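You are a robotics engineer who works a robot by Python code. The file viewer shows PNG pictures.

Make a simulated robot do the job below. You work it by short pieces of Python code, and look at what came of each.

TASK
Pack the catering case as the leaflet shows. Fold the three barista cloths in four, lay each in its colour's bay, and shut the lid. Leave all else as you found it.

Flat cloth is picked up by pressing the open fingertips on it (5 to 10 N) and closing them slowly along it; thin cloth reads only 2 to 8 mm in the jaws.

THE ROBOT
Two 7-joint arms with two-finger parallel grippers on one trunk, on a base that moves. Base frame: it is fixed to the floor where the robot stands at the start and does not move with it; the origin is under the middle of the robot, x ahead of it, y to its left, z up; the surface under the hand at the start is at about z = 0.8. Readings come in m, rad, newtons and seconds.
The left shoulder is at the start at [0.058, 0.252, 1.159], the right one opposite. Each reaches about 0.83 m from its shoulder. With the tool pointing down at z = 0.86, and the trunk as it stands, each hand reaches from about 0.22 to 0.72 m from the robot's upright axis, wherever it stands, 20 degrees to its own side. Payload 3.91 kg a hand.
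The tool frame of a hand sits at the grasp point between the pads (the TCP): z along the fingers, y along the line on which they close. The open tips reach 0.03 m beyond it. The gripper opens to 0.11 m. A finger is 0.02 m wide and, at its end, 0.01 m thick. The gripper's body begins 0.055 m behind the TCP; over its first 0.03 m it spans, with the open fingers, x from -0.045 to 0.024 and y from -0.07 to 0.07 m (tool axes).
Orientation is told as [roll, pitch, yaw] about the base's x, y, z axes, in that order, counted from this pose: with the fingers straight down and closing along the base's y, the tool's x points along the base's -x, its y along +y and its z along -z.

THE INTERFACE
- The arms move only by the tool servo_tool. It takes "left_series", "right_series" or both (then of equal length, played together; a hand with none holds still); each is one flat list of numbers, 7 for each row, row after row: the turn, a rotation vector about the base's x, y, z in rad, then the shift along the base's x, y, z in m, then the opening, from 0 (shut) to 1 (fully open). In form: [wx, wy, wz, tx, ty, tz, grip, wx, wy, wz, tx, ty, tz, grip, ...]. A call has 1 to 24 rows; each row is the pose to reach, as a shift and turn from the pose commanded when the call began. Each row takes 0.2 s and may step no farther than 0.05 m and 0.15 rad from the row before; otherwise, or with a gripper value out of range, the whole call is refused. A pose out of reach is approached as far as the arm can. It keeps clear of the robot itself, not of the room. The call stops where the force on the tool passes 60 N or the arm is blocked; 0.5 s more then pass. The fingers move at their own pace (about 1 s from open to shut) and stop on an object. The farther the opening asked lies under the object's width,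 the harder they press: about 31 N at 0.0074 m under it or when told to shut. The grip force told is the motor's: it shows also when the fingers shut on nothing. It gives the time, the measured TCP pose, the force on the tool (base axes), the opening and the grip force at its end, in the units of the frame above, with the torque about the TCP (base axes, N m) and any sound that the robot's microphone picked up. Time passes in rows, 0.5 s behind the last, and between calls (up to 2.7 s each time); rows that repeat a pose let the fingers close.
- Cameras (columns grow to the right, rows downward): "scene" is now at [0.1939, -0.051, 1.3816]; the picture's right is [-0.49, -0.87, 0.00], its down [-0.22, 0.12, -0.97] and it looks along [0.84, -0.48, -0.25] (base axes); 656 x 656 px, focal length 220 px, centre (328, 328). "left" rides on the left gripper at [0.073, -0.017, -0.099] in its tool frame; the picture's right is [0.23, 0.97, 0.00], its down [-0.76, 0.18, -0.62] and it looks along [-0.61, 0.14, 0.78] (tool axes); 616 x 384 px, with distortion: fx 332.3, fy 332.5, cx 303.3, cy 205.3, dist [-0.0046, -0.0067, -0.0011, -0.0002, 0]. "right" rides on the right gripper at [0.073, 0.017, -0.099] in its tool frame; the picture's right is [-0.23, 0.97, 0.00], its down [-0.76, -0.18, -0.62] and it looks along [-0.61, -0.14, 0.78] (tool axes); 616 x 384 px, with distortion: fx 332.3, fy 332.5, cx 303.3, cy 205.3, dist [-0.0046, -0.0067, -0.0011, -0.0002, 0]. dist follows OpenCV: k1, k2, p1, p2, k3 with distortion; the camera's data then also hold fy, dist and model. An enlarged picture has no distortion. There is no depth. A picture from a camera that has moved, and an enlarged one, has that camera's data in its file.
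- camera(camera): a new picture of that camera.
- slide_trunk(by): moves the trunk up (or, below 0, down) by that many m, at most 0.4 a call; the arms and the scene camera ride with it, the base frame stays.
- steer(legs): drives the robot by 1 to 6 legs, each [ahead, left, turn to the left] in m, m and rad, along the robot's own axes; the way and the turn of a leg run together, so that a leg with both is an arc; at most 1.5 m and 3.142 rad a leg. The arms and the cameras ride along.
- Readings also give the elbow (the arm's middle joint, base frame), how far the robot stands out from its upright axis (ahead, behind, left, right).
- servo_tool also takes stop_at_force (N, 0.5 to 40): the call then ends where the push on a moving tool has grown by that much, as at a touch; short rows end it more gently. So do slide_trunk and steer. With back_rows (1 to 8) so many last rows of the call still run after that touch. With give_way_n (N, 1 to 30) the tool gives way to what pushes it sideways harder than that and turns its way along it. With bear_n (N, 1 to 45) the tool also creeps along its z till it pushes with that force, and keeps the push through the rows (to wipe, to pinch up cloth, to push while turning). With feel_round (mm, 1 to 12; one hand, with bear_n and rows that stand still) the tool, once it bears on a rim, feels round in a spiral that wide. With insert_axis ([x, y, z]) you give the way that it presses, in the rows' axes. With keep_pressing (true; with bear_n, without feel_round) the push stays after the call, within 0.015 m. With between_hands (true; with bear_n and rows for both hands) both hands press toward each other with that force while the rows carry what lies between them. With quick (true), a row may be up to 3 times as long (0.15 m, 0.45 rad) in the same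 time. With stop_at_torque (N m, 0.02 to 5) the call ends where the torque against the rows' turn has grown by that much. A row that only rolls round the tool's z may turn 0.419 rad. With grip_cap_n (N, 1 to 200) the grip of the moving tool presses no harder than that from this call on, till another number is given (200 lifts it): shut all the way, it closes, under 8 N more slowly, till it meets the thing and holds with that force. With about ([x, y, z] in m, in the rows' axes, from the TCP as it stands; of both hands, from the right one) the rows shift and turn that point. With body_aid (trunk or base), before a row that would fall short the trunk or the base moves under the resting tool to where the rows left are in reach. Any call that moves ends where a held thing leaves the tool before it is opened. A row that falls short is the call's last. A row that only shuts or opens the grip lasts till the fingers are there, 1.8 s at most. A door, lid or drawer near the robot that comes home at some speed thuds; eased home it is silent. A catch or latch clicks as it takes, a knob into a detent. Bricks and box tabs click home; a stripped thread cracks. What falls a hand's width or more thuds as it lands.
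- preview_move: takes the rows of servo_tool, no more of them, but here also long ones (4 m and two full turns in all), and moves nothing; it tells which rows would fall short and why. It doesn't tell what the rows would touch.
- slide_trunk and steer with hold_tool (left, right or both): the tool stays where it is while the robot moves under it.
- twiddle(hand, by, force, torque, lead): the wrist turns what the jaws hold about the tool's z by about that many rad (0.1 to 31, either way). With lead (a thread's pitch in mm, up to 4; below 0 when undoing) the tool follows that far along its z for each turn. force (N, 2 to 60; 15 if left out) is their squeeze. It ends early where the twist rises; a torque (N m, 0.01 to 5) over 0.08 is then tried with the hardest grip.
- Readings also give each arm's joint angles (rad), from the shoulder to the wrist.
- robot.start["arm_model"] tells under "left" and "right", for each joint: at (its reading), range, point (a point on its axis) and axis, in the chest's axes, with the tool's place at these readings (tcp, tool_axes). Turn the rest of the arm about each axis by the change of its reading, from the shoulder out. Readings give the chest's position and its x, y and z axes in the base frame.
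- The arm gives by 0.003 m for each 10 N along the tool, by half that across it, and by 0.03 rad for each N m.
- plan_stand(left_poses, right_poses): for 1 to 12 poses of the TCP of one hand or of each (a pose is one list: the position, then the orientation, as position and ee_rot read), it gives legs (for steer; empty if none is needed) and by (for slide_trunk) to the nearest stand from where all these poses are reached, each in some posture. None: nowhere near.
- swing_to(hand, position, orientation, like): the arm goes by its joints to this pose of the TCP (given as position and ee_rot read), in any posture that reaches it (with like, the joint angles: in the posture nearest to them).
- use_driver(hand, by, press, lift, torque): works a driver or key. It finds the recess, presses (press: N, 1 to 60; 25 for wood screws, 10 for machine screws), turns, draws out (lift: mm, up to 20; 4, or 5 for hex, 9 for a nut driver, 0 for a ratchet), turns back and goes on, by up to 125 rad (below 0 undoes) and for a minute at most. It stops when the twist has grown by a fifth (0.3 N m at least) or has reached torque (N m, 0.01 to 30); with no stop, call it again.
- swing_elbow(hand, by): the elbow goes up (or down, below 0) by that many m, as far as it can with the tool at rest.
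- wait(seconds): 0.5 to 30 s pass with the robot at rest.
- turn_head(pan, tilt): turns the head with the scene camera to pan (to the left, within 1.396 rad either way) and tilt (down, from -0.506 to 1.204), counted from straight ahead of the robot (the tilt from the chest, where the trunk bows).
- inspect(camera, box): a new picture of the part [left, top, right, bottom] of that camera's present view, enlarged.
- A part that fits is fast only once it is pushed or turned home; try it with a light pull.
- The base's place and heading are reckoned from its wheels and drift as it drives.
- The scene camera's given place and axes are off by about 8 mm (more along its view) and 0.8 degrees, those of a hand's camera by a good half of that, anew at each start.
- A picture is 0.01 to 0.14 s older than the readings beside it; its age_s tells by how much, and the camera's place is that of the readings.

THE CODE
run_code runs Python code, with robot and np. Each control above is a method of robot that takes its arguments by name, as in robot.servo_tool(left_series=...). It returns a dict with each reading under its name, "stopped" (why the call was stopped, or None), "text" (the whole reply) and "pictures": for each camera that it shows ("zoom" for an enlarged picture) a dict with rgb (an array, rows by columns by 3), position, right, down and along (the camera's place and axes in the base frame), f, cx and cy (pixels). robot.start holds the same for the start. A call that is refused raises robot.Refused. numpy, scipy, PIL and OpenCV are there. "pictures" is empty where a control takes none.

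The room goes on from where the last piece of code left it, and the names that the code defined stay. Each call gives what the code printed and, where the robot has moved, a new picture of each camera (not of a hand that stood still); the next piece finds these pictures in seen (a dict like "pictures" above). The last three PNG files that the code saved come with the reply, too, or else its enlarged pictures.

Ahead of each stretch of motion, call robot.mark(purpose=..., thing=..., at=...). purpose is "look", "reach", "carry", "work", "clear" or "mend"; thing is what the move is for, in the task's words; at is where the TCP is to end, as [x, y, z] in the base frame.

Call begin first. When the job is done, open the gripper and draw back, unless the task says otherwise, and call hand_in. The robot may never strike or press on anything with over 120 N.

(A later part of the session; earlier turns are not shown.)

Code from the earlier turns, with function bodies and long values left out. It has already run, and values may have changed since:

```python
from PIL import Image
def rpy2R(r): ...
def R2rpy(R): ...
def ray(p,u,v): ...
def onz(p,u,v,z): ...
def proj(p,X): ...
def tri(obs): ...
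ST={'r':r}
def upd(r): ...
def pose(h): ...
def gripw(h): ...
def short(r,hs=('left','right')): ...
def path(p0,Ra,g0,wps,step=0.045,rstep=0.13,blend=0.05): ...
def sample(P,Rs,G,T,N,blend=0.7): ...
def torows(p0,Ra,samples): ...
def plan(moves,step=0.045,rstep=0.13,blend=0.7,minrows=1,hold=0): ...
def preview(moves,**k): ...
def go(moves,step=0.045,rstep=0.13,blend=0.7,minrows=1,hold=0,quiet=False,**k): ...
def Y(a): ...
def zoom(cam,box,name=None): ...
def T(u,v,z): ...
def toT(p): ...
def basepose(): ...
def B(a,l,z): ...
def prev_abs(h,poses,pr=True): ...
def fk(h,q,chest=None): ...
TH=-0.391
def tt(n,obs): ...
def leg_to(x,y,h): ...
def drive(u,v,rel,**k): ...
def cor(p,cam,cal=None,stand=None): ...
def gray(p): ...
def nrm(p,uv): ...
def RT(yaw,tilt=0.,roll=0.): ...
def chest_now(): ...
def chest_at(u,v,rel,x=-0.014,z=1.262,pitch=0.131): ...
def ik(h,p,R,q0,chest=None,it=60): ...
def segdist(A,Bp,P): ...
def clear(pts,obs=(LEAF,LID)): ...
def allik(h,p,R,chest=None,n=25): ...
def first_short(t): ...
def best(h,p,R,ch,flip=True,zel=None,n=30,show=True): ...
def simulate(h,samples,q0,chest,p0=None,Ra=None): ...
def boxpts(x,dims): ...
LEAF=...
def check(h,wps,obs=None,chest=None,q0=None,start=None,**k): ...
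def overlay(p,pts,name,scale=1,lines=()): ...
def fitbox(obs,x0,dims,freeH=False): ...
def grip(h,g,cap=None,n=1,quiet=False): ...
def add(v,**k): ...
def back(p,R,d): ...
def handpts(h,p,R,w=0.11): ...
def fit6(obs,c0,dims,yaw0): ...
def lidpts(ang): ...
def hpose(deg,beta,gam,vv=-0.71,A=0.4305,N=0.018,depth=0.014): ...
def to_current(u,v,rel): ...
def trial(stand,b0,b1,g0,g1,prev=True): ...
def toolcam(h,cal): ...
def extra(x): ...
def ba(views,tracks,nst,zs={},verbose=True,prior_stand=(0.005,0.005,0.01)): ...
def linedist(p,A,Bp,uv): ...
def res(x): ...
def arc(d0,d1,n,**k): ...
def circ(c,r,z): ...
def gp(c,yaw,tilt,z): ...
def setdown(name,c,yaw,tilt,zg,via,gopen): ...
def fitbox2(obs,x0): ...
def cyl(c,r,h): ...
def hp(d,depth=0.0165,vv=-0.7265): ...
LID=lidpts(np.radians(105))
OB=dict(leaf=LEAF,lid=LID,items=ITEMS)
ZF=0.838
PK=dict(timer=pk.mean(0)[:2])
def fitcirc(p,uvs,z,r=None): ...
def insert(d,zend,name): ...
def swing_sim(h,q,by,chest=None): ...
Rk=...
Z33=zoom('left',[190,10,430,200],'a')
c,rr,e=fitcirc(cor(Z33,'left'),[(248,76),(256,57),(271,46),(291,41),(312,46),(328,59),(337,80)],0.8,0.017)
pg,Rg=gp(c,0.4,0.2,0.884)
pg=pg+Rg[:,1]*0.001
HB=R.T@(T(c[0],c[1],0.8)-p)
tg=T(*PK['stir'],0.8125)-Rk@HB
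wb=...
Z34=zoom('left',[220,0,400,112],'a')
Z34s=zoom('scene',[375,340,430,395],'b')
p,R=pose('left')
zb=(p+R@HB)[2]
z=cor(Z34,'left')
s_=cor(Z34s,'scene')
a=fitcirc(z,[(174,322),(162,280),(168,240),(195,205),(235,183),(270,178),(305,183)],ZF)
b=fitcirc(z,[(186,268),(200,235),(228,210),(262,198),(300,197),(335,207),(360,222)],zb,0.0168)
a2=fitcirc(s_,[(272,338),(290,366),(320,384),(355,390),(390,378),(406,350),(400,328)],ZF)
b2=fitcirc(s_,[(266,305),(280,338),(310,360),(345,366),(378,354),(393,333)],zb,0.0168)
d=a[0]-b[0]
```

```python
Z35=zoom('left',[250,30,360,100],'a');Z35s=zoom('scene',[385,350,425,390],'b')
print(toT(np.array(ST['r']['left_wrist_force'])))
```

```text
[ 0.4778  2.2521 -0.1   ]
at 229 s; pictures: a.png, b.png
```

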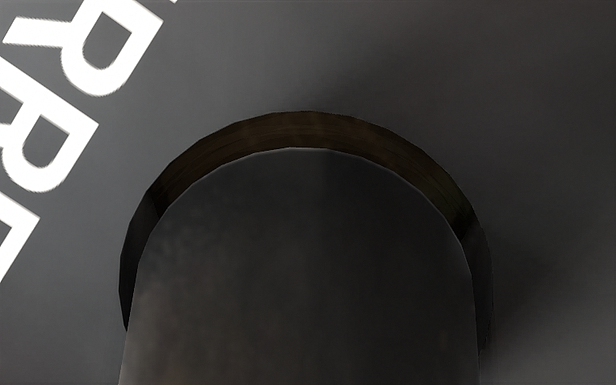

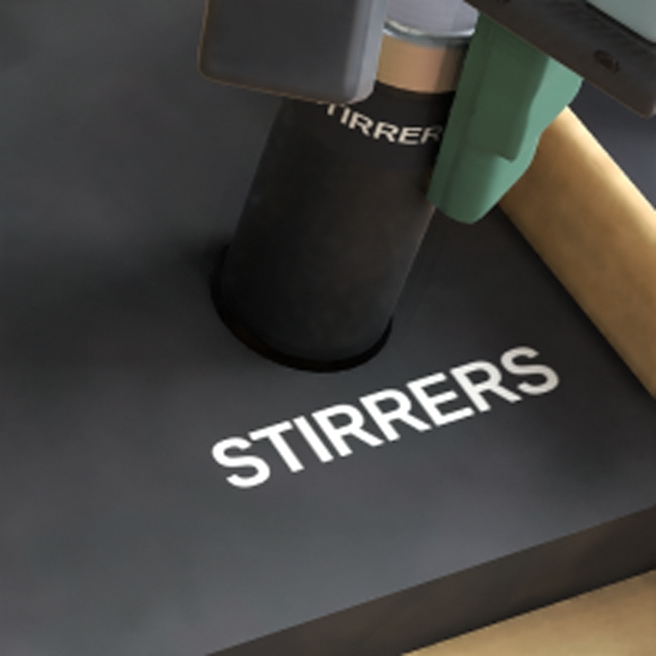

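```python
z=cor(Z35,'left')
a=fitcirc(z,[(127,328),(119,283),(130,222),(170,161),(240,121),(306,111),(370,121),(440,165),(485,232)],ZF);b=fitcirc(z,[(137,280),(160,218),(200,178),(250,155),(300,148),(360,158),(420,190),(462,247)],0.8375,0.0168);print(a,b)
d=a[0]-b[0];print(d)
p,R=pose('left');p2=p+T(d[0],d[1],0.0005)
r=go({'left':[(p2,R),(np.array([p2[0],p2[1],0.890]),R)]},step=0.003,blend=0.2,stop_at_force=5);print(toT(pose('left')[0]),(pose('left')[0]+pose('left')[1]@HB)[2])
```

```text
(array([ 0.7102, -0.9566]), np.float64(0.018609375707386574), np.float64(0.00011810587226871588)) (array([ 0.7111, -0.9583]), 0.0168, np.float64(0.0001917068265912883))
[-0.0008  0.0016]
left: p=[ 0.2923 -1.1542  0.8964] rpy=[-0.001 -0.197 -1.588] F=[1.6, 1.1, -0.2] T=[0.01, -0.07, 0.01] w=0.0335 gf=31.2 q=[1.367, -0.096, -1.45, 0.607, 1.189, -1.192, 0.333] el=[0.3669, -0.8271, 1.1502]
t=232.0 base=[0.0707, -0.6004, -1.194] chest=[0.0657, -0.5869, 1.2596] trunk=[-0.511, 0.004] stopped=stopped in row 12 (left hand): the force on the tool changed by as much as was asked; the commanded pose now lies on the row's line, as far along as the tool got
  left joints allow a turn about the tool's z of: [3.316, -2.793]
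  stopped in row 12 (left hand): the force on the tool changed by as much as was asked; the commanded pose now lies on the row's line, as far along as the tool got
[ 0.7101 -0.9557  0.8964] 0.8110955386511185
at 232 s; pictures: scene, left
```

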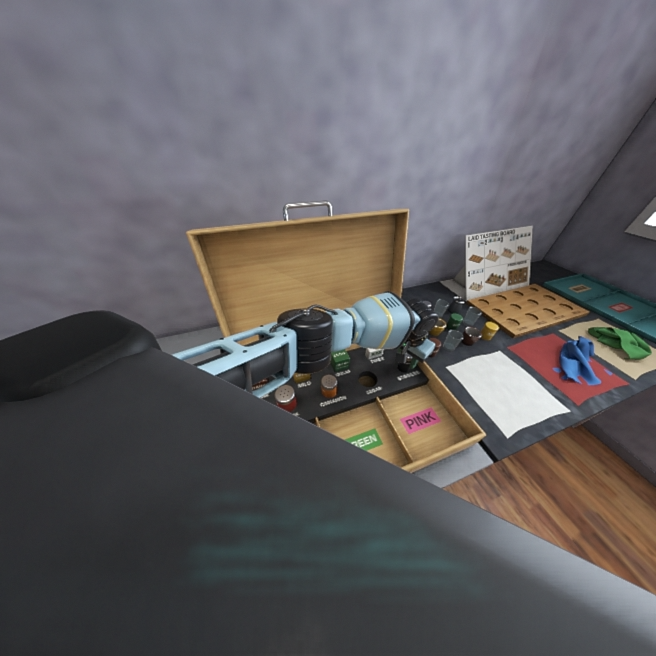

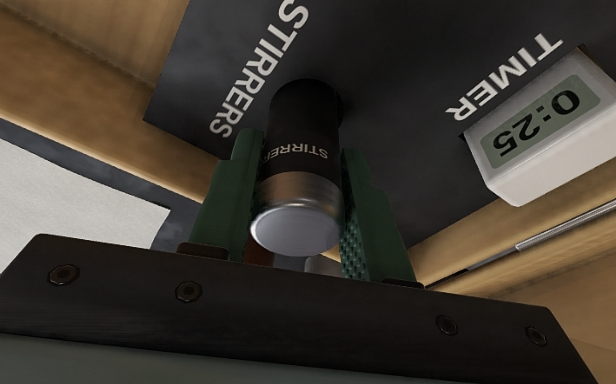

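```python
p,R=pose('left')
OB=dict(leaf=LEAF,lid=LID)
pg,Rg=gp((0.893,-0.216),0.2,0.0,0.864)
w1=[(back(p,R,0.055),None,0.42),(T(0.72,-0.88,1.02),None,0.5),(T(0.76,-0.62,1.06),RT(-0.8,0.1),0.65),(T(0.82,-0.39,1.06),RT(-0.35,0.0),0.72),(T(0.885,-0.23,1.01),Rg,0.76),(back(pg,Rg,0.085),Rg,0.76)]
q=check('left',w1+[(pg,Rg,0.74)],obs=OB)
pk_,Rk=gp(PK['sugar'],-1.0,0.0,0.876)
wb=[(pg+T(0,0,0.08),None),(T(0.87,-0.27,1.03),RT(0.0,0)),(T(0.81,-0.42,1.06),RT(-0.5,0)),(T(0.73,-0.72,1.04),Rk),(pk_+[0,0,0.11],Rk),(pk_,Rk)]
check('left',wb,obs=OB,q0=q,start=(pg,Rg))
```

```text
rows 23 hand/arm clearance {'leaf': (0.089, 0.098), 'lid': (0.032, 0.079)} max err 0.0 q end [ 1.23  1.75 -1.85  1.64  1.62 -0.82  0.86] elbow [ 0.6966 -0.1026  1.2633]
rows 20 hand/arm clearance {'leaf': (0.088, 0.084), 'lid': (0.03, 0.078)} max err 0.0 q end [ 1.29  0.3  -1.49  1.24  1.21 -1.4   0.75] elbow [ 0.7379 -0.5233  1.1274]
at 232 s; pictures: none, as the robot has not moved
```

```python
robot.mark(purpose='clear',thing='STIRRERS tube',at=back(p,R,0.055).tolist())
grip('left',0.41,quiet=True)
robot.mark(purpose='reach',thing='SUGAR jar',at=pg.tolist())
w1[3]=(T(0.805,-0.39,1.06),RT(-0.35,0.0),0.72)
go({'left':w1})
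Z36=zoom('left',[190,10,430,200],'a')
```

```text
left: p=[ 0.7415 -0.5422  0.952 ] rpy=[ 0.004  0.001 -0.19 ] F=[0.4, 0.3, -0.2] T=[0.03, 0.02, 0.01] w=0.084 gf=0.1 q=[1.269, 1.906, -1.637, 1.778, 1.616, -1.066, 0.857] el=[0.5799, -0.3254, 1.288]
t=238.1 base=[0.0707, -0.6004, -1.194] chest=[0.0659, -0.5885, 1.2588] trunk=[-0.511, 0.004] stopped=None
  left joints allow a turn about the tool's z of: [3.84, -2.094]
at 238 s; pictures: scene, left, a.png
```

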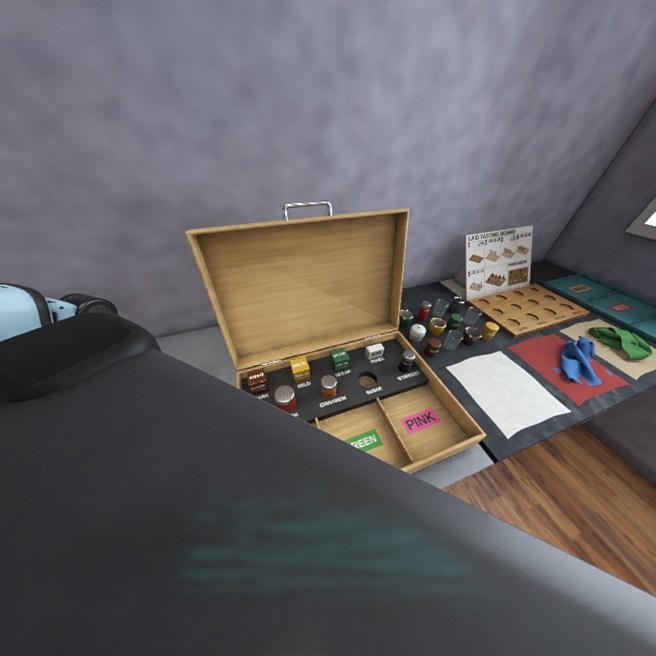

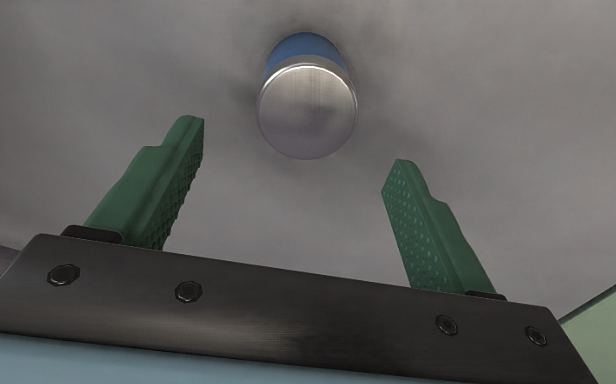

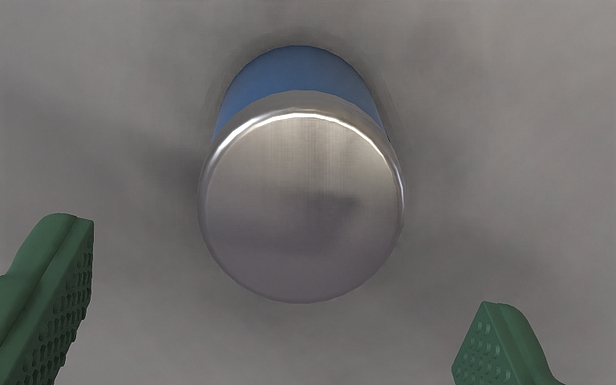

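```python
c,rr,e=fitcirc(cor(Z36,'left'),[(222,103),(238,73),(265,52),(298,44),(332,52),(360,74),(377,105)],0.8,0.029);print(c,rr,e)
pg,Rg=gp(c,0.2,0.0,0.864);pg=pg+Rg[:,1]*0.001
go({'left':[(back(pg,Rg,0.045),Rg,0.74),(pg,Rg,0.72)]},step=0.03,quiet=True)
grip('left',0.0,40)
p,R=pose('left');HB=R.T@(T(c[0],c[1],0.8)-p);HB[1]=-0.001
tg=T(*PK['sugar'],0.8125)-Rk@HB
robot.mark(purpose='carry',thing='SUGAR jar',at=tg.tolist())
wb=[(p+T(0,0,0.08),None),(T(0.86,-0.27,1.03),RT(0.0,0)),(T(0.80,-0.42,1.06),RT(-0.5,0)),(T(0.73,-0.72,1.04),Rk),(tg+[0,0,0.11],Rk),(tg+[0,0,0.04],Rk)]
check('left',wb,obs=OB);go({'left':wb})
Z37=zoom('left',[200,10,420,150],'a');Z37s=zoom('scene',[335,345,400,410],'b')
```

```text
[ 0.8905 -0.2152] 0.029 0.00031972143408458276
left: p=[ 0.7451 -0.5352  0.8624] rpy=[-0.007 -0.002 -0.188] F=[0.7, 0.5, -0.3] T=[-0.01, -0.02, 0.04] w=0.0579 gf=30.7 q=[1.185, 1.758, -1.822, 1.632, 1.648, -0.791, 0.831] el=[0.6029, -0.3646, 1.265]
t=240.2 base=[0.0707, -0.6004, -1.194] chest=[0.0659, -0.5885, 1.2588] trunk=[-0.511, 0.004] stopped=None
  left joints allow a turn about the tool's z of: [3.84, -2.094]
rows 20 hand/arm clearance {'leaf': (0.083, 0.088), 'lid': (0.038, 0.077)} max err 0.0 q end [ 1.33  0.32 -1.42  1.3   1.21 -1.5   0.77] elbow [ 0.7458 -0.5216  1.1376]
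left: p=[ 0.342  -1.0403  0.9171] rpy=[ 0.    -0.003 -1.394] F=[-0.2, -0.2, -1.5] T=[-0.03, 0.0, 0.03] w=0.0579 gf=31.0 q=[1.344, 0.309, -1.454, 1.288, 1.234, -1.477, 0.771] el=[0.4861, -0.7683, 1.1441]
t=244.7 base=[0.0707, -0.6004, -1.194] chest=[0.0664, -0.5885, 1.2597] trunk=[-0.511, 0.004] stopped=None
  left joints allow a turn about the tool's z of: [3.665, -2.269]
at 245 s; pictures: scene, left, a.png, b.png
```

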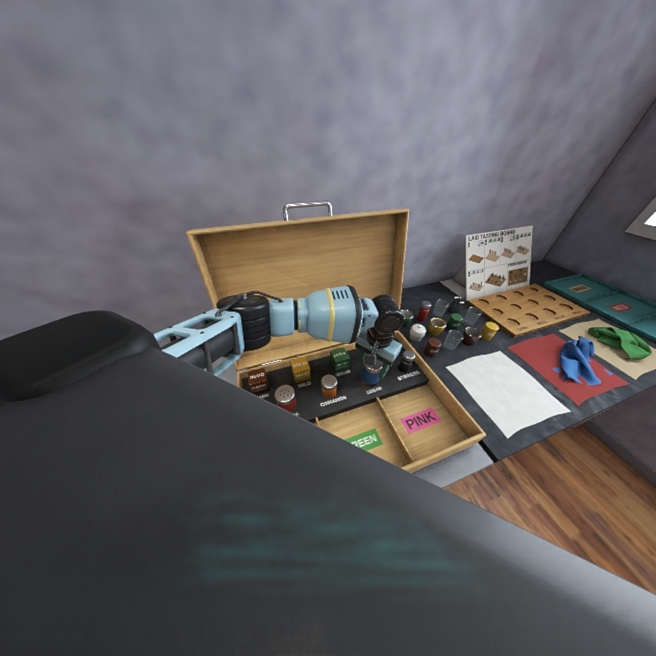

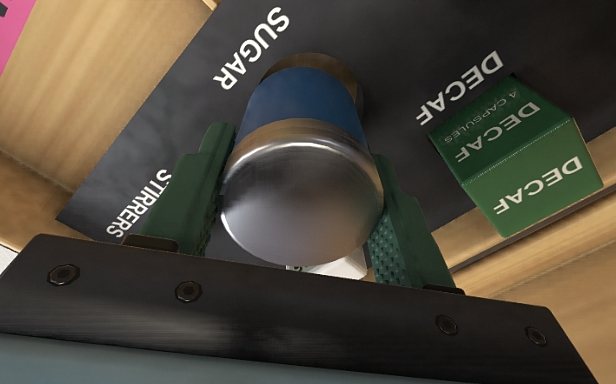

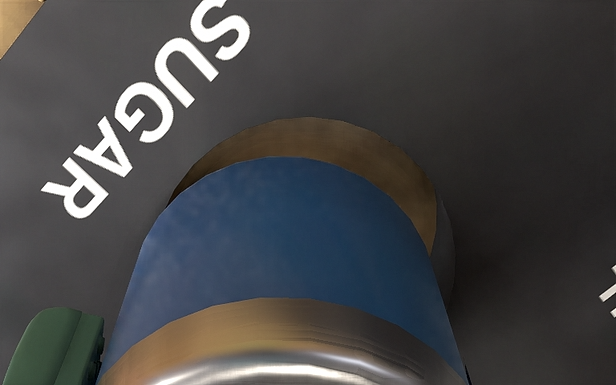

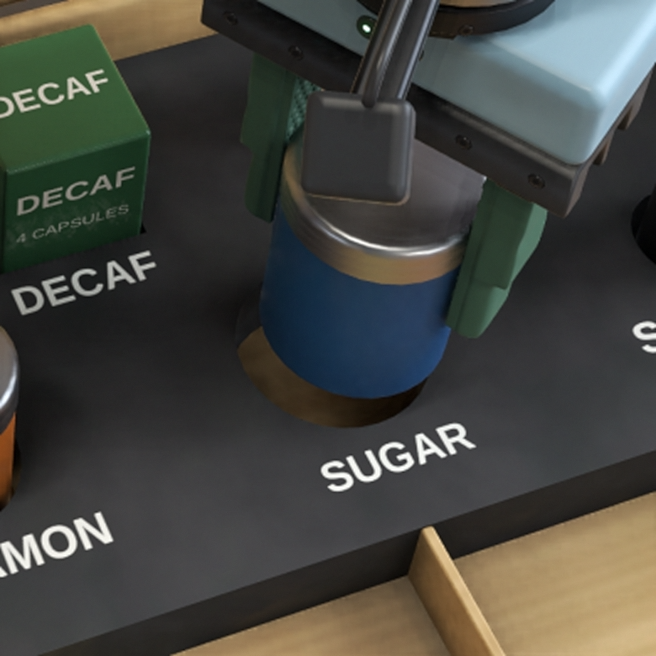

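```python
p,R=pose('left');zb=(p+R@HB)[2];z=cor(Z37,'left');s_=cor(Z37s,'scene');print(toT(p+R@HB))
a=fitcirc(z,[(168,203),(195,163),(240,130),(300,117),(350,123),(400,149),(432,184),(452,235)],ZF);b=fitcirc(z,[(145,240),(175,196),(215,170),(280,156),(330,163),(385,192),(420,235)],zb,0.029);print(a,b)
a2=fitcirc(s_,[(236,345),(255,388),(295,417),(345,427),(395,417),(425,385)],ZF);b2=fitcirc(s_,[(260,325),(280,365),(315,390),(360,399),(405,391),(440,362)],zb,0.029);print(a2,b2)
d=a[0]-b[0];print(d,a2[0]-b2[0])
if np.linalg.norm(d)<0.008 and np.linalg.norm(d-(a2[0]-b2[0]))<0.0025: insert((d+a2[0]-b2[0])/2,0.867,'sugar')
```

```text
[ 0.7101 -0.8294  0.8547]
(array([ 0.7134, -0.8258]), np.float64(0.030375255077325757), np.float64(0.0001671265778181441)) (array([ 0.711 , -0.8293]), 0.029, np.float64(0.00023634769738082803))
(array([ 0.7113, -0.8256]), np.float64(0.03088934543458296), np.float64(0.0004309396390080496)) (array([ 0.6712, -0.8046]), 0.029, np.float64(0.015374813839265703))
[0.0025 0.0035] [ 0.0402 -0.021 ]
at 245 s; pictures: none, as the robot has not moved
```

```python
insert((0.0022,0.0036),0.867,'sugar')
```

```text
left: p=[ 0.3465 -1.0354  0.8755] rpy=[-0.001 -0.005 -1.395] F=[-1.2, -1.7, -1.6] T=[-0.15, 0.06, 0.02] w=0.0579 gf=31.0 q=[1.279, 0.302, -1.466, 1.237, 1.189, -1.408, 0.74] el=[0.4831, -0.7645, 1.1235]
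t=247.3 base=[0.0707, -0.6004, -1.194] chest=[0.0661, -0.5888, 1.2596] trunk=[-0.511, 0.003] stopped=stopped in row 11 (left hand): the force on the tool changed by as much as was asked; the commanded pose now lies on the row's line, as far along as the tool got
  left joints allow a turn about the tool's z of: [3.665, -2.967]
  stopped in row 11 (left hand): the force on the tool changed by as much as was asked; the commanded pose now lies on the row's line, as far along as the tool got
sugar [ 0.715  -0.8252  0.8755] bottom z 0.8130667762753903
at 247 s; pictures: scene, left
```

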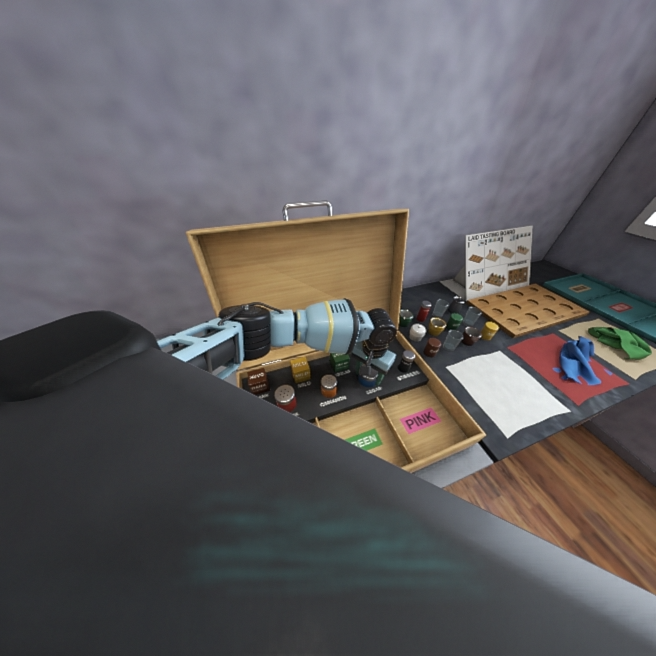

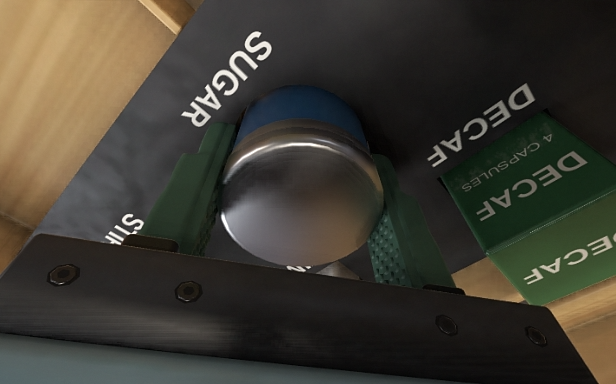

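```python
p,R=pose('left')
robot.mark(purpose='clear',thing='SUGAR jar',at=B(0.40,0.2,1.12).tolist())
grip('left',0.63,quiet=True)
th=basepose()[1]
wp=[(p+[0,0,0.06],None,0.63),(p+T(0,0.03,0.16),None,0.6),(B(0.40,0.18,1.13),Y(th),0.5)]
check('left',wp,obs=OB);go({'left':wp})
Zp=zoom('scene',[230,310,450,450],'a')
Zr=zoom('scene',[430,240,656,466],'b')
S40=robot.camera(camera='scene')['pictures']['scene'];s_=cor(S40,'scene');Rr=cor(robot.camera(camera='right')['pictures']['right'],'right')
for n,uv in dict(wFL=(508,437),wFR=(570,412),wBR=(497,352),wBL=(446,363),blue=(580,365),green=(620,342),tableBR=(552,262)).items(): print(n,toT(onz(s_,*uv,0.8)))
print('wall foot',[toT(onz(Rr,*uv,0.0)) for uv in((10,155),(190,215))],'table leg',toT(onz(Rr,215,212,0)))
```

```text
rows 7 hand/arm clearance {'leaf': (0.286, 0.086), 'lid': (0.092, 0.082)} max err 0.0 q end [ 1.57  0.71 -1.2   1.97  1.58 -1.87  1.24] elbow [ 0.8081 -0.4155  1.2301]
left: p=[ 0.3853 -0.9061  1.1291] rpy=[ 0.001  0.003 -1.192] F=[0.0, -0.7, -0.1] T=[0.03, 0.0, 0.02] w=0.0549 gf=0.0 q=[1.676, 0.735, -1.342, 1.965, 1.632, -1.772, 1.234] el=[0.5936, -0.6837, 1.257]
t=249.9 base=[0.0707, -0.6004, -1.194] chest=[0.0658, -0.5897, 1.2604] trunk=[-0.511, 0.003] stopped=None
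  left joints allow a turn about the tool's z of: [4.189, -1.745]
wFL [ 0.4311 -1.1195  0.8   ]
wFR [ 0.4201 -1.3612  0.8   ]
wBR [ 0.6727 -1.3608  0.8   ]
wBL [ 0.6966 -1.1406  0.8   ]
blue [ 0.5246 -1.5895  0.8   ]
green [ 0.5444 -1.8696  0.8   ]
tableBR [ 1.1101 -2.3364  0.8   ]
wall foot [array([-0.5243, -2.4308,  0.    ]), array([ 0.3126, -2.3513,  0.    ])] table leg [ 0.4182 -2.264   0.    ]
at 250 s; pictures: scene, left, a.png, b.png
```

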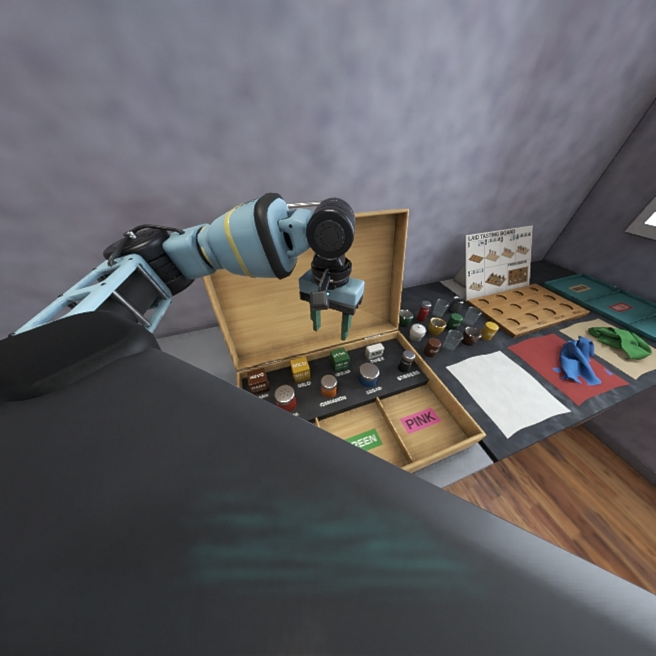

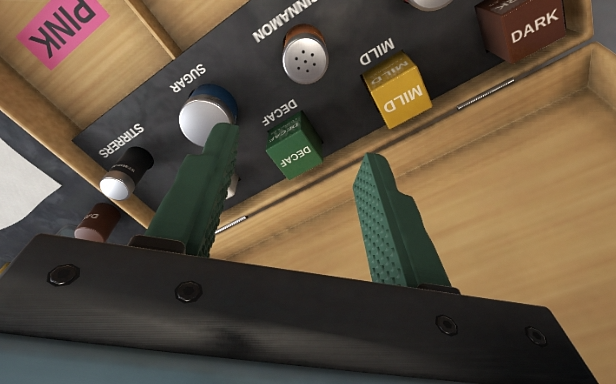

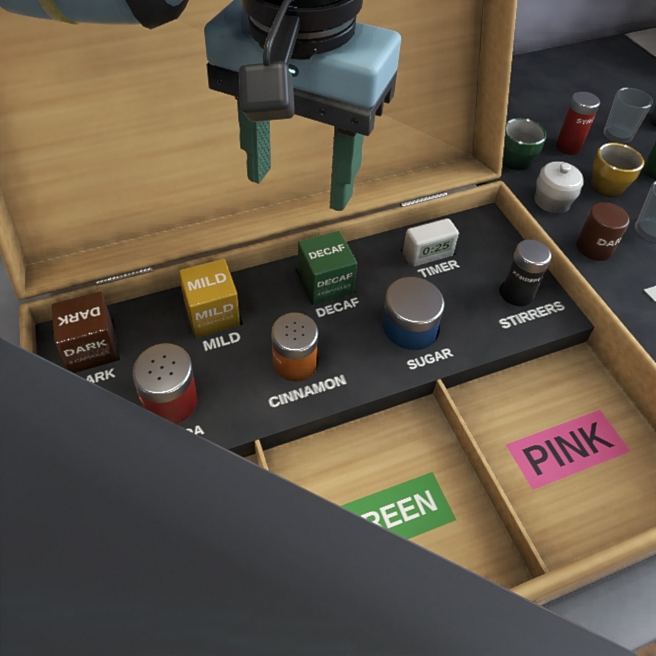

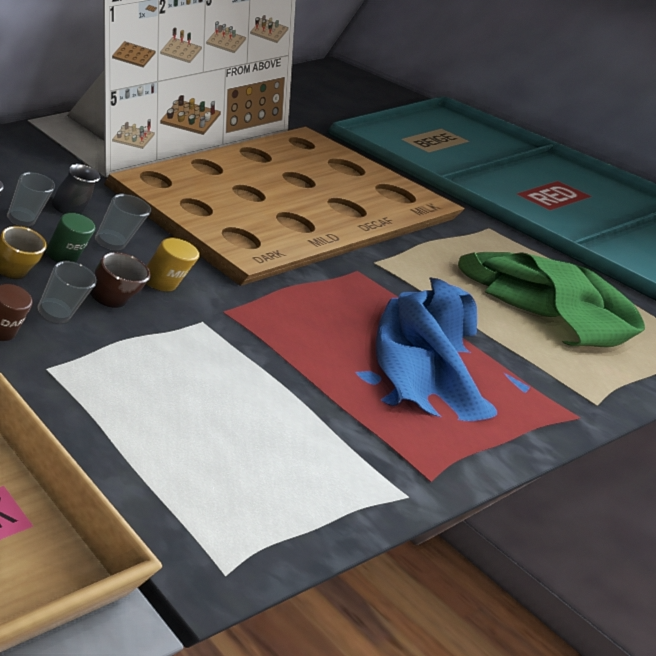

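```python
def legs_via(pts):
    o,th=basepose();x,y=o[:2];L=[]
    for u,v,rel in pts:
        p=T(u,v,0);h=TH+rel;d=p[:2]-[x,y];c,s=np.cos(th),np.sin(th);d=np.array([c*d[0]+s*d[1],-s*d[0]+c*d[1]])
        a=(h-th+np.pi)%(2*np.pi)-np.pi
        M=np.eye(2) if abs(a)<1e-4 else np.array([[np.sin(a),-(1-np.cos(a))],[1-np.cos(a),np.sin(a)]])/a
        al=np.linalg.solve(M,d);L.append([float(al[0]),float(al[1]),float(a)]);x,y,th=p[0],p[1],h
    return L
def drive2(pts,**k):
    t0=ST['r']['time'];r=upd(robot.steer(legs=legs_via(pts),**k));short(r);print('dt',r['time']-t0,'base uv',toT(basepose()[0]),'rel',basepose()[1]-TH);return r
robot.mark(purpose='reach',thing='blue barista cloth',at=T(0.52,-1.58,0.83).tolist())
drive2([(0.04,-0.70,-0.35),(0.06,-1.56,0.0)])
r=upd(robot.slide_trunk(by=-0.10));short(r)
r=upd(robot.turn_head(pan=0.0,tilt=0.95))
```

```text
left: p=[-0.0966 -1.4549  1.1282] rpy=[ 0.     0.005 -0.38 ] F=[-0.6, -1.1, -0.2] T=[0.05, 0.0, 0.01] w=0.0549 gf=0.0 q=[1.676, 0.733, -1.342, 1.965, 1.632, -1.772, 1.234] el=[-0.1128, -1.1521, 1.2563]
right: p=[-0.3146 -2.0272  1.2562] rpy=[ 0.002  0.    -0.378] F=[0.0, -1.1, 0.3] T=[-0.04, 0.02, 0.0] w=0.1099 gf=0.0 q=[-0.244, 2.222, 0.454, 1.639, 2.166, -1.522, 0.325] el=[-0.6219, -1.9875, 1.4414]
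t=260.4 base=[-0.5332, -1.473, -0.385] chest=[-0.5465, -1.4663, 1.2608] trunk=[-0.511, 0.004] stopped=None
dt 10.499999999999972 base uv [ 0.0684 -1.565   0.    ] rel 0.006000000000000005
left: p=[-0.0952 -1.4541  1.0299] rpy=[-0.001  0.004 -0.382] F=[0.1, 0.1, -0.4] T=[-0.02, 0.01, -0.01] w=0.0549 gf=0.0 q=[1.731, 0.702, -0.99, 2.164, 1.604, -2.014, 1.405] el=[-0.066, -1.1779, 1.0866]
right: p=[-0.3162 -2.0273  1.1567] rpy=[-0.001 -0.002 -0.379] F=[-0.2, -0.7, 0.3] T=[-0.01, 0.01, -0.01] w=0.1099 gf=0.1 q=[0.262, 2.075, 0.429, 1.824, 2.101, -1.634, 0.426] el=[-0.6203, -2.0134, 1.3121]
t=262.1 base=[-0.5332, -1.4729, -0.385] chest=[-0.4951, -1.4887, 1.1573] trunk=[-0.411, 0.104] stopped=None
at 263 s; pictures: scene, right, left
```

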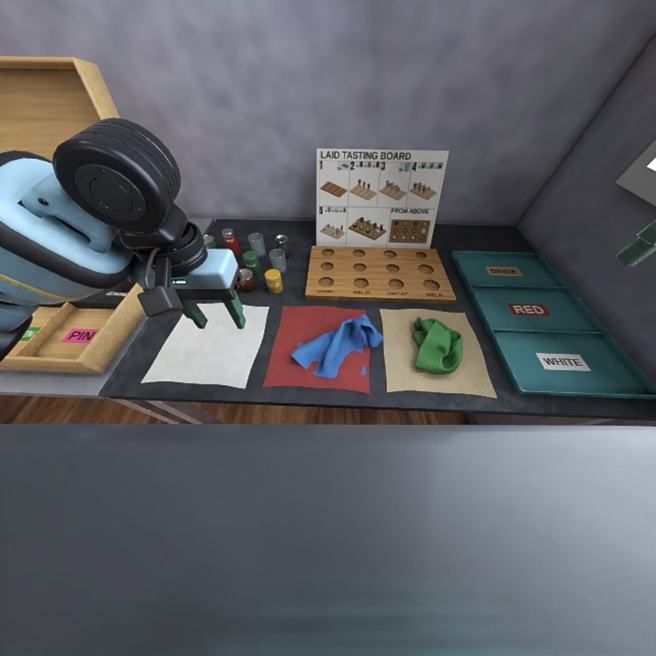

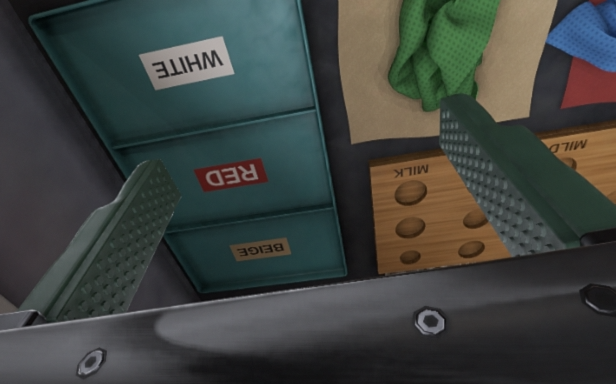

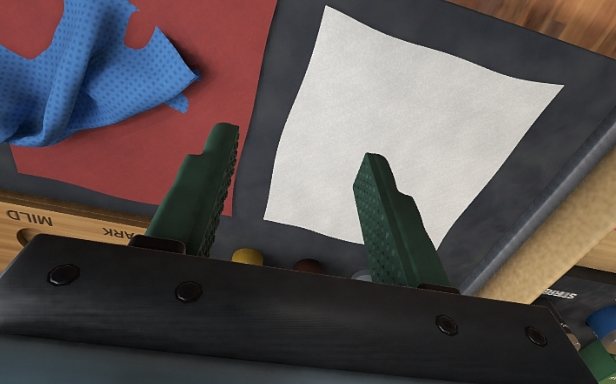

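```python
S41=seen['scene'];L41=seen['left'];R41=seen['right']
Zb=zoom('scene',[280,295,395,410],'a')
Zg=zoom('scene',[385,295,495,405],'b')
Zbl=zoom('left',[0,0,260,200],'c')
```

```text
at 263 s; pictures: a.png, b.png, c.png
```

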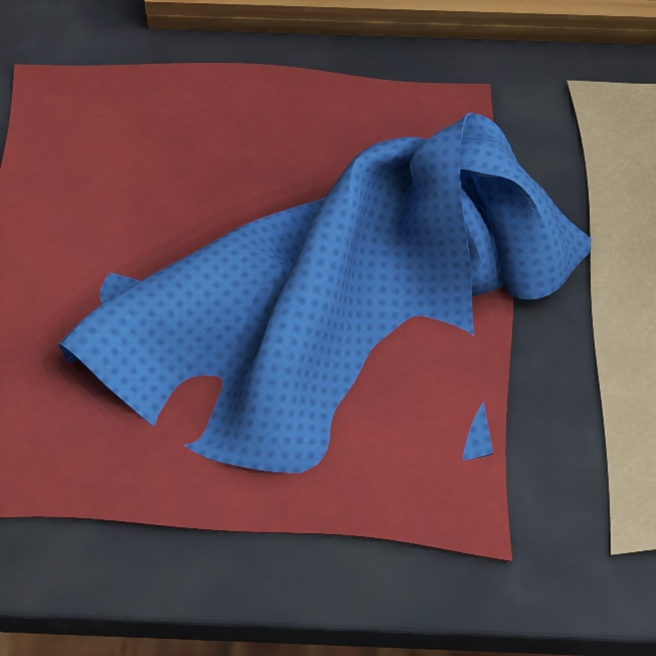

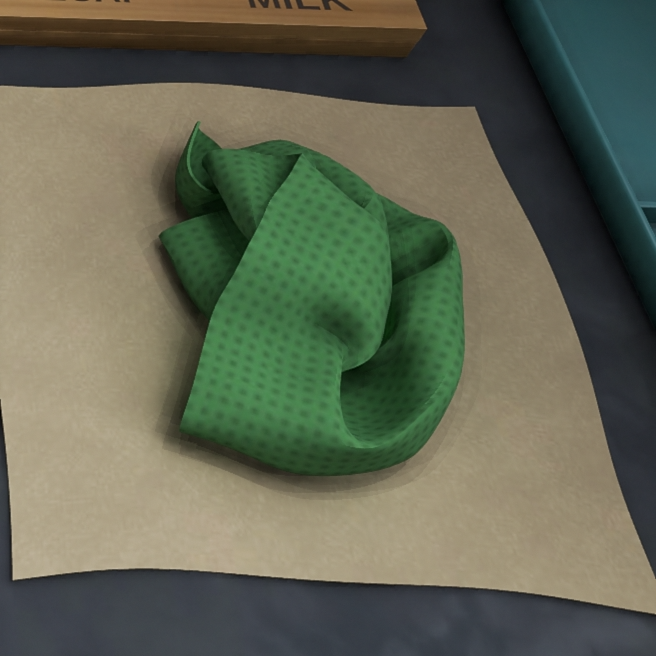

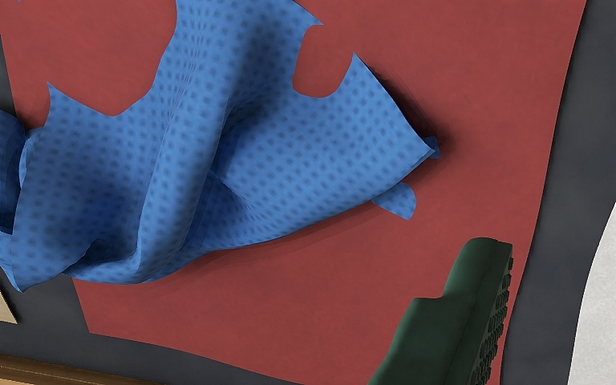

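```python
robot.mark(purpose='look',thing='a free surface for folding the cloths',at=pose('left')[0].tolist())
r=upd(robot.turn_head(pan=-1.39,tilt=0.1))
Sa=robot.camera(camera='scene')['pictures']['scene'];Image.fromarray(Sa['rgb']).save('a.png')
r=upd(robot.turn_head(pan=1.39,tilt=0.1));short(r,[])
```

```text
t=268.2 base=[-0.5332, -1.4729, -0.385] chest=[-0.4949, -1.4888, 1.1573] trunk=[-0.411, 0.104] stopped=None
at 268 s; pictures: scene, a.png
```

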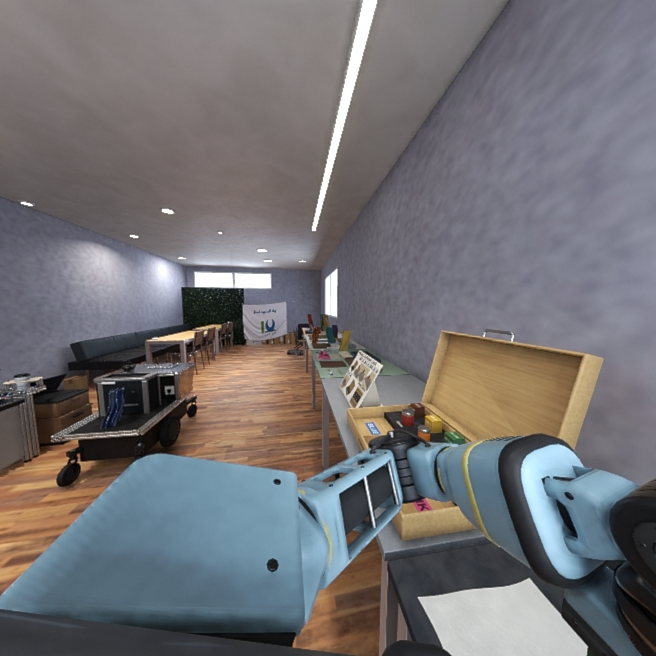

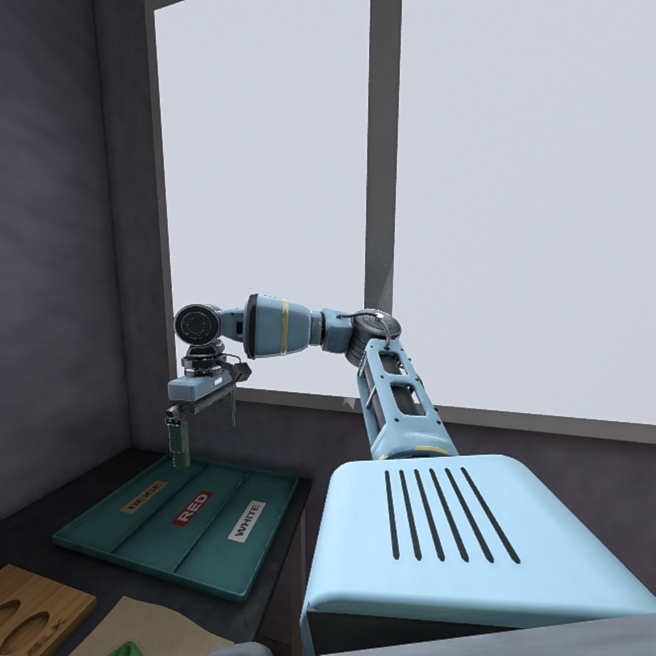

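```python
Sb=seen['scene']
z1=zoom('scene',[280,300,400,420],'a');z2=zoom('scene',[130,290,260,420],'b')
```

```text
at 268 s; pictures: a.png, b.png
```

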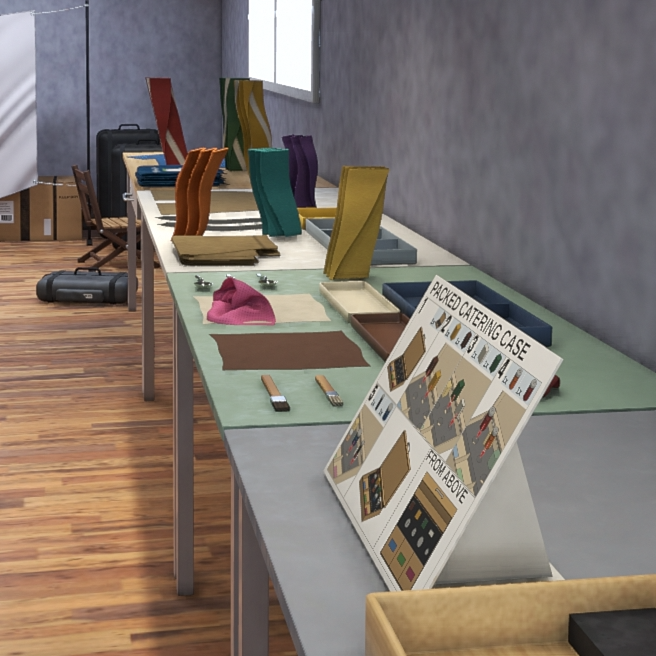

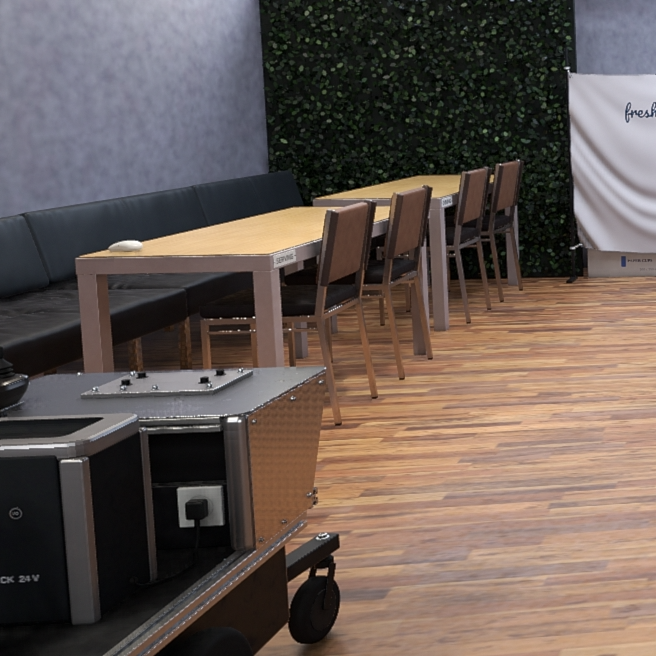

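```python
robot.mark(purpose='reach',thing='blue barista cloth',at=T(0.60,-1.68,0.83).tolist())
r=upd(robot.turn_head(pan=0.0,tilt=0.85))
Zb2=zoom('scene',[335,315,410,390],'a')
Zbr=zoom('right',[486,0,616,110],'b')
for n,uv in dict(corner=(591,240),c1=(493,455),c3=(108,272),left=(62,348),redFL=(0,517),redFR=(512,560),redBR=(491,84),redBL=(14,65)).items(): print(n,toT(onz(cor(Zb,'scene'),*uv,0.8)))
```

```text
corner [ 0.5745 -1.7125  0.8   ]
c1 [ 0.4636 -1.6558  0.8   ]
c3 [ 0.5528 -1.4827  0.8   ]
left [ 0.5123 -1.4656  0.8   ]
redFL [ 0.433  -1.4488  0.8   ]
redFR [ 0.4181 -1.6595  0.8   ]
redBR [ 0.6717 -1.6731  0.8   ]
redBL [ 0.6806 -1.4213  0.8   ]
at 270 s; pictures: scene, a.png, b.png
```

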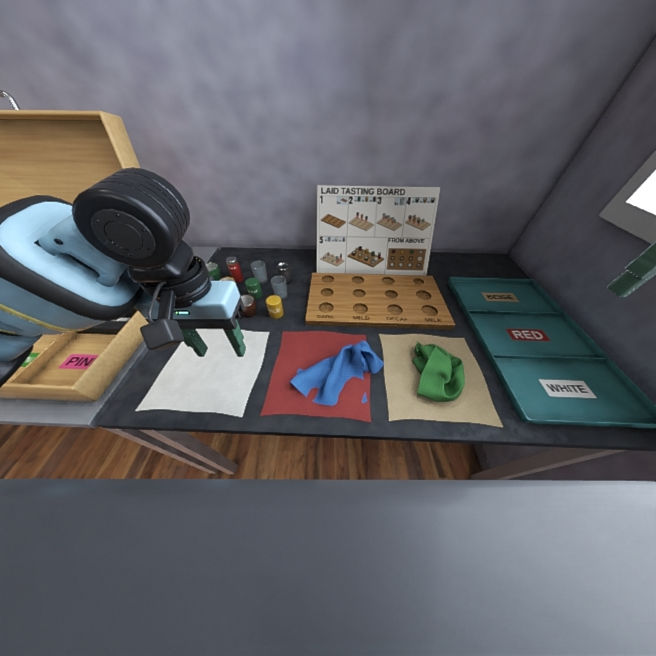

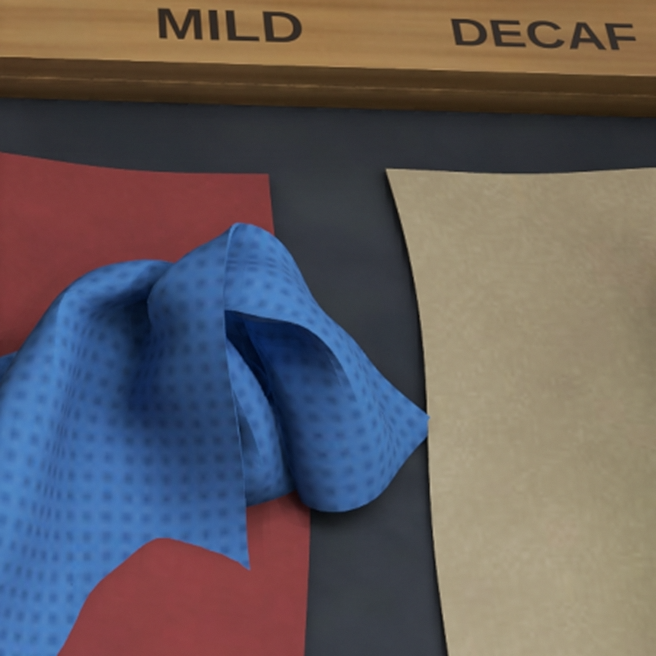

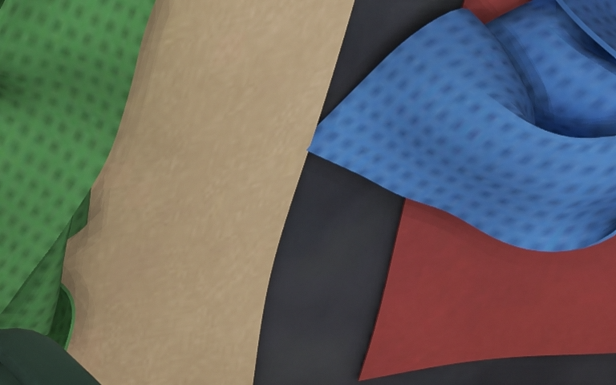

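```python
tt('C2',[(cor(Zb2,'scene'),429,417),(cor(Zbr,'right'),308,150)])
tt('beige BL',[(cor(Zb2,'scene'),386,168),(cor(Zb,'scene'),567,80)])
tt('red BR',[(cor(Zb2,'scene'),268,174),(cor(Zbr,'right'),360,381)])
tt('fold',[(cor(Zb2,'scene'),335,511),(cor(Zbr,'right'),455,10)])
cn=chest_now()
for nm,p_,R_ in [('pinch',T(0.575,-1.692,0.83),RT(np.pi/2)),('hold',T(0.52,-1.62,1.22),RT(np.pi/2,0.6)),('lay',T(0.50,-1.70,0.85),RT(np.pi/2,0.7))]:
    print(nm)
    out=sorted(allik('right',p_,R_,cn,40),key=lambda s:s[1][3][2])
    for q,pts in out[::max(1,len(out)//9)]: print('  ',np.round(q,2),toT(pts[3]))
print(ST['r']['right_joint angles'],toT(pose('right')[0]))
```

```text
C2 [ 0.575  -1.7129  0.7992] [array([-0.3, -1. ]), array([-0.3, -0.8])]
beige BL [ 0.6522 -1.7054  0.8267] [array([-0.3, -0. ]), array([0.2, 0. ])]
red BR [ 0.6721 -1.6724  0.8   ] [array([-0.4, -2.1]), array([-0.7, -1.7])]
fold [ 0.5377 -1.6783  0.8051] [array([0.1, 0.4]), array([0.1, 0.3])]
pinch
   [ 1.15  0.27 -0.71  1.65 -2.46  2.    2.37] [ 0.359  -1.8857  0.9147]
   [ 1.29  0.4  -0.94  1.65 -2.23  1.85  2.52] [ 0.3799 -1.9213  0.9522]
   [ 1.39  0.46 -1.09  1.65 -2.12  1.76  2.58] [ 0.3917 -1.9367  0.978 ]
   [ 1.47  0.49 -1.21  1.65  1.1  -1.68 -0.52] [ 0.4    -1.9455  0.9986]
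   [ 1.52  0.5  -1.28  1.65  1.15 -1.64 -0.5 ] [ 0.4048 -1.9495  1.0114]
   [ 1.54  0.51 -1.3   1.65 -1.98  1.63  2.65] [ 0.4061 -1.9505  1.0149]
   [ 1.77  0.53 -1.62  1.65 -1.8   1.42  2.72] [ 0.4248 -1.9563  1.0734]
   [ 2.01  0.49 -1.94  1.65  1.53 -1.19 -0.39] [ 0.439  -1.9446  1.1341]
   [ 2.18  0.4  -2.19  1.65  1.69 -1.01 -0.4 ] [ 0.4461 -1.9219  1.1807]
hold
   [ 1.84  0.25 -0.52  1.73  1.64 -1.99 -0.12] [ 0.457  -1.8807  1.1165]
   [ 1.84  0.25 -0.52  1.73  1.64 -1.99 -0.12] [ 0.457  -1.8808  1.1166]
   [ 1.93  0.38 -0.69  1.73  1.76 -1.83 -0.14] [ 0.4491 -1.9177  1.1445]
   [ 2.2   0.57 -1.1   1.74  2.01 -1.51 -0.24] [ 0.4193 -1.9709  1.2161]
   [-0.35  2.54  1.24  1.74  2.53 -1.1  -0.59] [ 0.3461 -1.9805  1.3445]
   [-0.29  2.56  1.16  1.73 -0.55  1.07  2.5 ] [ 0.338  -1.9758  1.3569]
   [-0.29  2.56  1.16  1.73 -0.55  1.07  2.5 ] [ 0.3379 -1.9758  1.3569]
   [-0.29  2.56  1.16  1.74  2.59 -1.07 -0.64] [ 0.3378 -1.9758  1.357 ]
   [ 2.93  0.55 -2.09  1.73 -0.45  1.04  2.42] [ 0.326  -1.9673  1.3741]
lay
   [ 0.69  0.09 -0.03  1.99  0.9  -2.   -1.06] [ 0.238  -1.8438  0.8333]
   [ 0.69  0.19 -0.11  1.99 -2.15  1.91  2.16] [ 0.2397 -1.8763  0.8384]
   [ 0.76  0.46 -0.33  1.99  1.19 -1.64 -0.85] [ 0.2511 -1.9544  0.869 ]
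   [ 0.86  0.64 -0.53  1.99  1.31 -1.44 -0.78] [ 0.2655 -2.0021  0.9055]
   [ 1.13  0.86 -0.94  1.99  1.48 -1.12 -0.72] [ 0.2948 -2.0525  0.9779]
   [ 1.29  0.92 -1.15  1.99  1.55 -1.   -0.72] [ 0.3075 -2.0634  1.0087]
   [ 1.76  0.96 -1.74  1.99  1.74 -0.7  -0.75] [ 0.3405 -2.0698  1.0887]
   [-1.12  2.24  1.07  1.99 -1.23  0.53  2.32] [ 0.3602 -2.0593  1.1355]
   [ 2.18  0.83 -2.28  1.99  2.09 -0.42 -0.94] [ 0.3735 -2.0456  1.1671]
   [ 2.24  0.8  -2.36  1.99  2.2  -0.36 -1.03] [ 0.3795 -2.0373  1.1814]
   [-0.71  2.56  0.47  1.99  0.07  0.24  1.24] [ 0.4039 -1.9868  1.2383]
[0.258, 2.075, 0.428, 1.824, 2.1, -1.632, 0.426] [ 0.4818 -1.9943  1.1564]
at 270 s; pictures: none, as the robot has not moved
```

```python
ph_,Rh_=T(0.573,-1.692,0.96),RT(np.pi/2,0.0)
qn=np.array(ST['r']['right_joint angles']);qg,e,pts=ik('right',ph_,Rh_,[2.1,0.6,-1.7,1.7,1.6,-1.4,-0.4],cn);print(qg,e,toT(pts[3]))
p0=pose('right')[0]
for s in np.linspace(0,1,9):
    t,Rt,pts,_=fk('right',qn+(qg-qn)*s,cn);print(round(s,2),toT(t),toT(pts[5]),toT(pts[3]),round(segdist(p0,ph_,t[None]),3))
print(toT(pose('left')[0]))
```

```text
[ 2.1248  0.556  -1.7054  1.7372  1.6464 -1.4786 -0.3885] 5.261629324963604e-06 [ 0.4293 -1.964   1.176 ]
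0.0 [ 0.4806 -1.9959  1.1556] [ 0.4807 -1.9954  1.3456] [ 0.1929 -2.1016  1.312 ] 0.002
0.12 [ 0.4648 -2.0458  1.1148] [ 0.458  -2.0708  1.3031] [ 0.1588 -2.1316  1.2572] 0.068
0.25 [ 0.4643 -2.0551  1.0583] [ 0.4547 -2.1071  1.2408] [ 0.1523 -2.1473  1.1934] 0.117
0.38 [ 0.4822 -2.024   1.0038] [ 0.476  -2.0994  1.1782] [ 0.1744 -2.1478  1.1337] 0.145
0.5 [ 0.5109 -1.9611  0.9654] [ 0.5145 -2.0506  1.133 ] [ 0.2202 -2.1334  1.0902] 0.142
0.62 [ 0.5384 -1.8803  0.9477] [ 0.5546 -1.9702  1.1143] [ 0.2804 -2.1055  1.0717] 0.113
0.75 [ 0.5562 -1.7987  0.9457] [ 0.5808 -1.8729  1.1189] [ 0.3429 -2.0661  1.0818] 0.07
0.88 [ 0.5648 -1.7321  0.951 ] [ 0.5856 -1.7752  1.135 ] [ 0.3957 -2.018   1.1188] 0.029
1.0 [ 0.573 -1.692  0.96 ] [ 0.5729 -1.692   1.15  ] [ 0.4293 -1.964   1.176 ] 0.0
[ 0.4651 -1.3811  1.0285]
at 270 s; pictures: none, as the robot has not moved
```

```python
r=upd(robot.swing_to(hand='right',position=ph_.tolist(),orientation=R2rpy(Rh_).tolist(),like=qg.tolist()));short(r,['right'])
go({'right':[(T(0.573,-1.692,0.90),Rh_,0.55)]},step=0.015)
Zr1=zoom('right',[180,0,440,200]);overlay(cor(Zr1,'right'),[T(0.575,-1.7129,0.8),T(0.573,-1.692,0.8)],'a',1.5,[[T(0.573+s*0.03,v,0.8) for v in(-1.682,-1.702)] for s in(-1,1)])
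```

```text
right: p=[-0.1141 -1.7819  0.9605] rpy=[0.001 0.001 1.182] F=[0.8, -0.3, -0.8] T=[0.0, -0.02, 0.04] w=0.1099 gf=0.1 q=[2.136, 0.555, -1.728, 1.737, 1.658, -1.463, -0.393] el=[-0.3525, -1.9783, 1.1802]
t=274.7 base=[-0.5332, -1.4729, -0.385] chest=[-0.4951, -1.4878, 1.1574] trunk=[-0.411, 0.104] stopped=None
right: p=[-0.116  -1.784   0.9003] rpy=[0.006 0.002 1.181] F=[-1.2, 0.0, 0.2] T=[0.0, 0.01, -0.04] w=0.0606 gf=0.1 q=[2.032, 0.548, -1.768, 1.724, 1.559, -1.386, -0.386] el=[-0.3476, -1.9804, 1.1477]
t=276.1 base=[-0.5332, -1.4729, -0.385] chest=[-0.4951, -1.488, 1.1574] trunk=[-0.411, 0.104] stopped=None
  right joints allow a turn about the tool's z of: [3.316, -2.618]
at 276 s; pictures: scene, right, a.png
```

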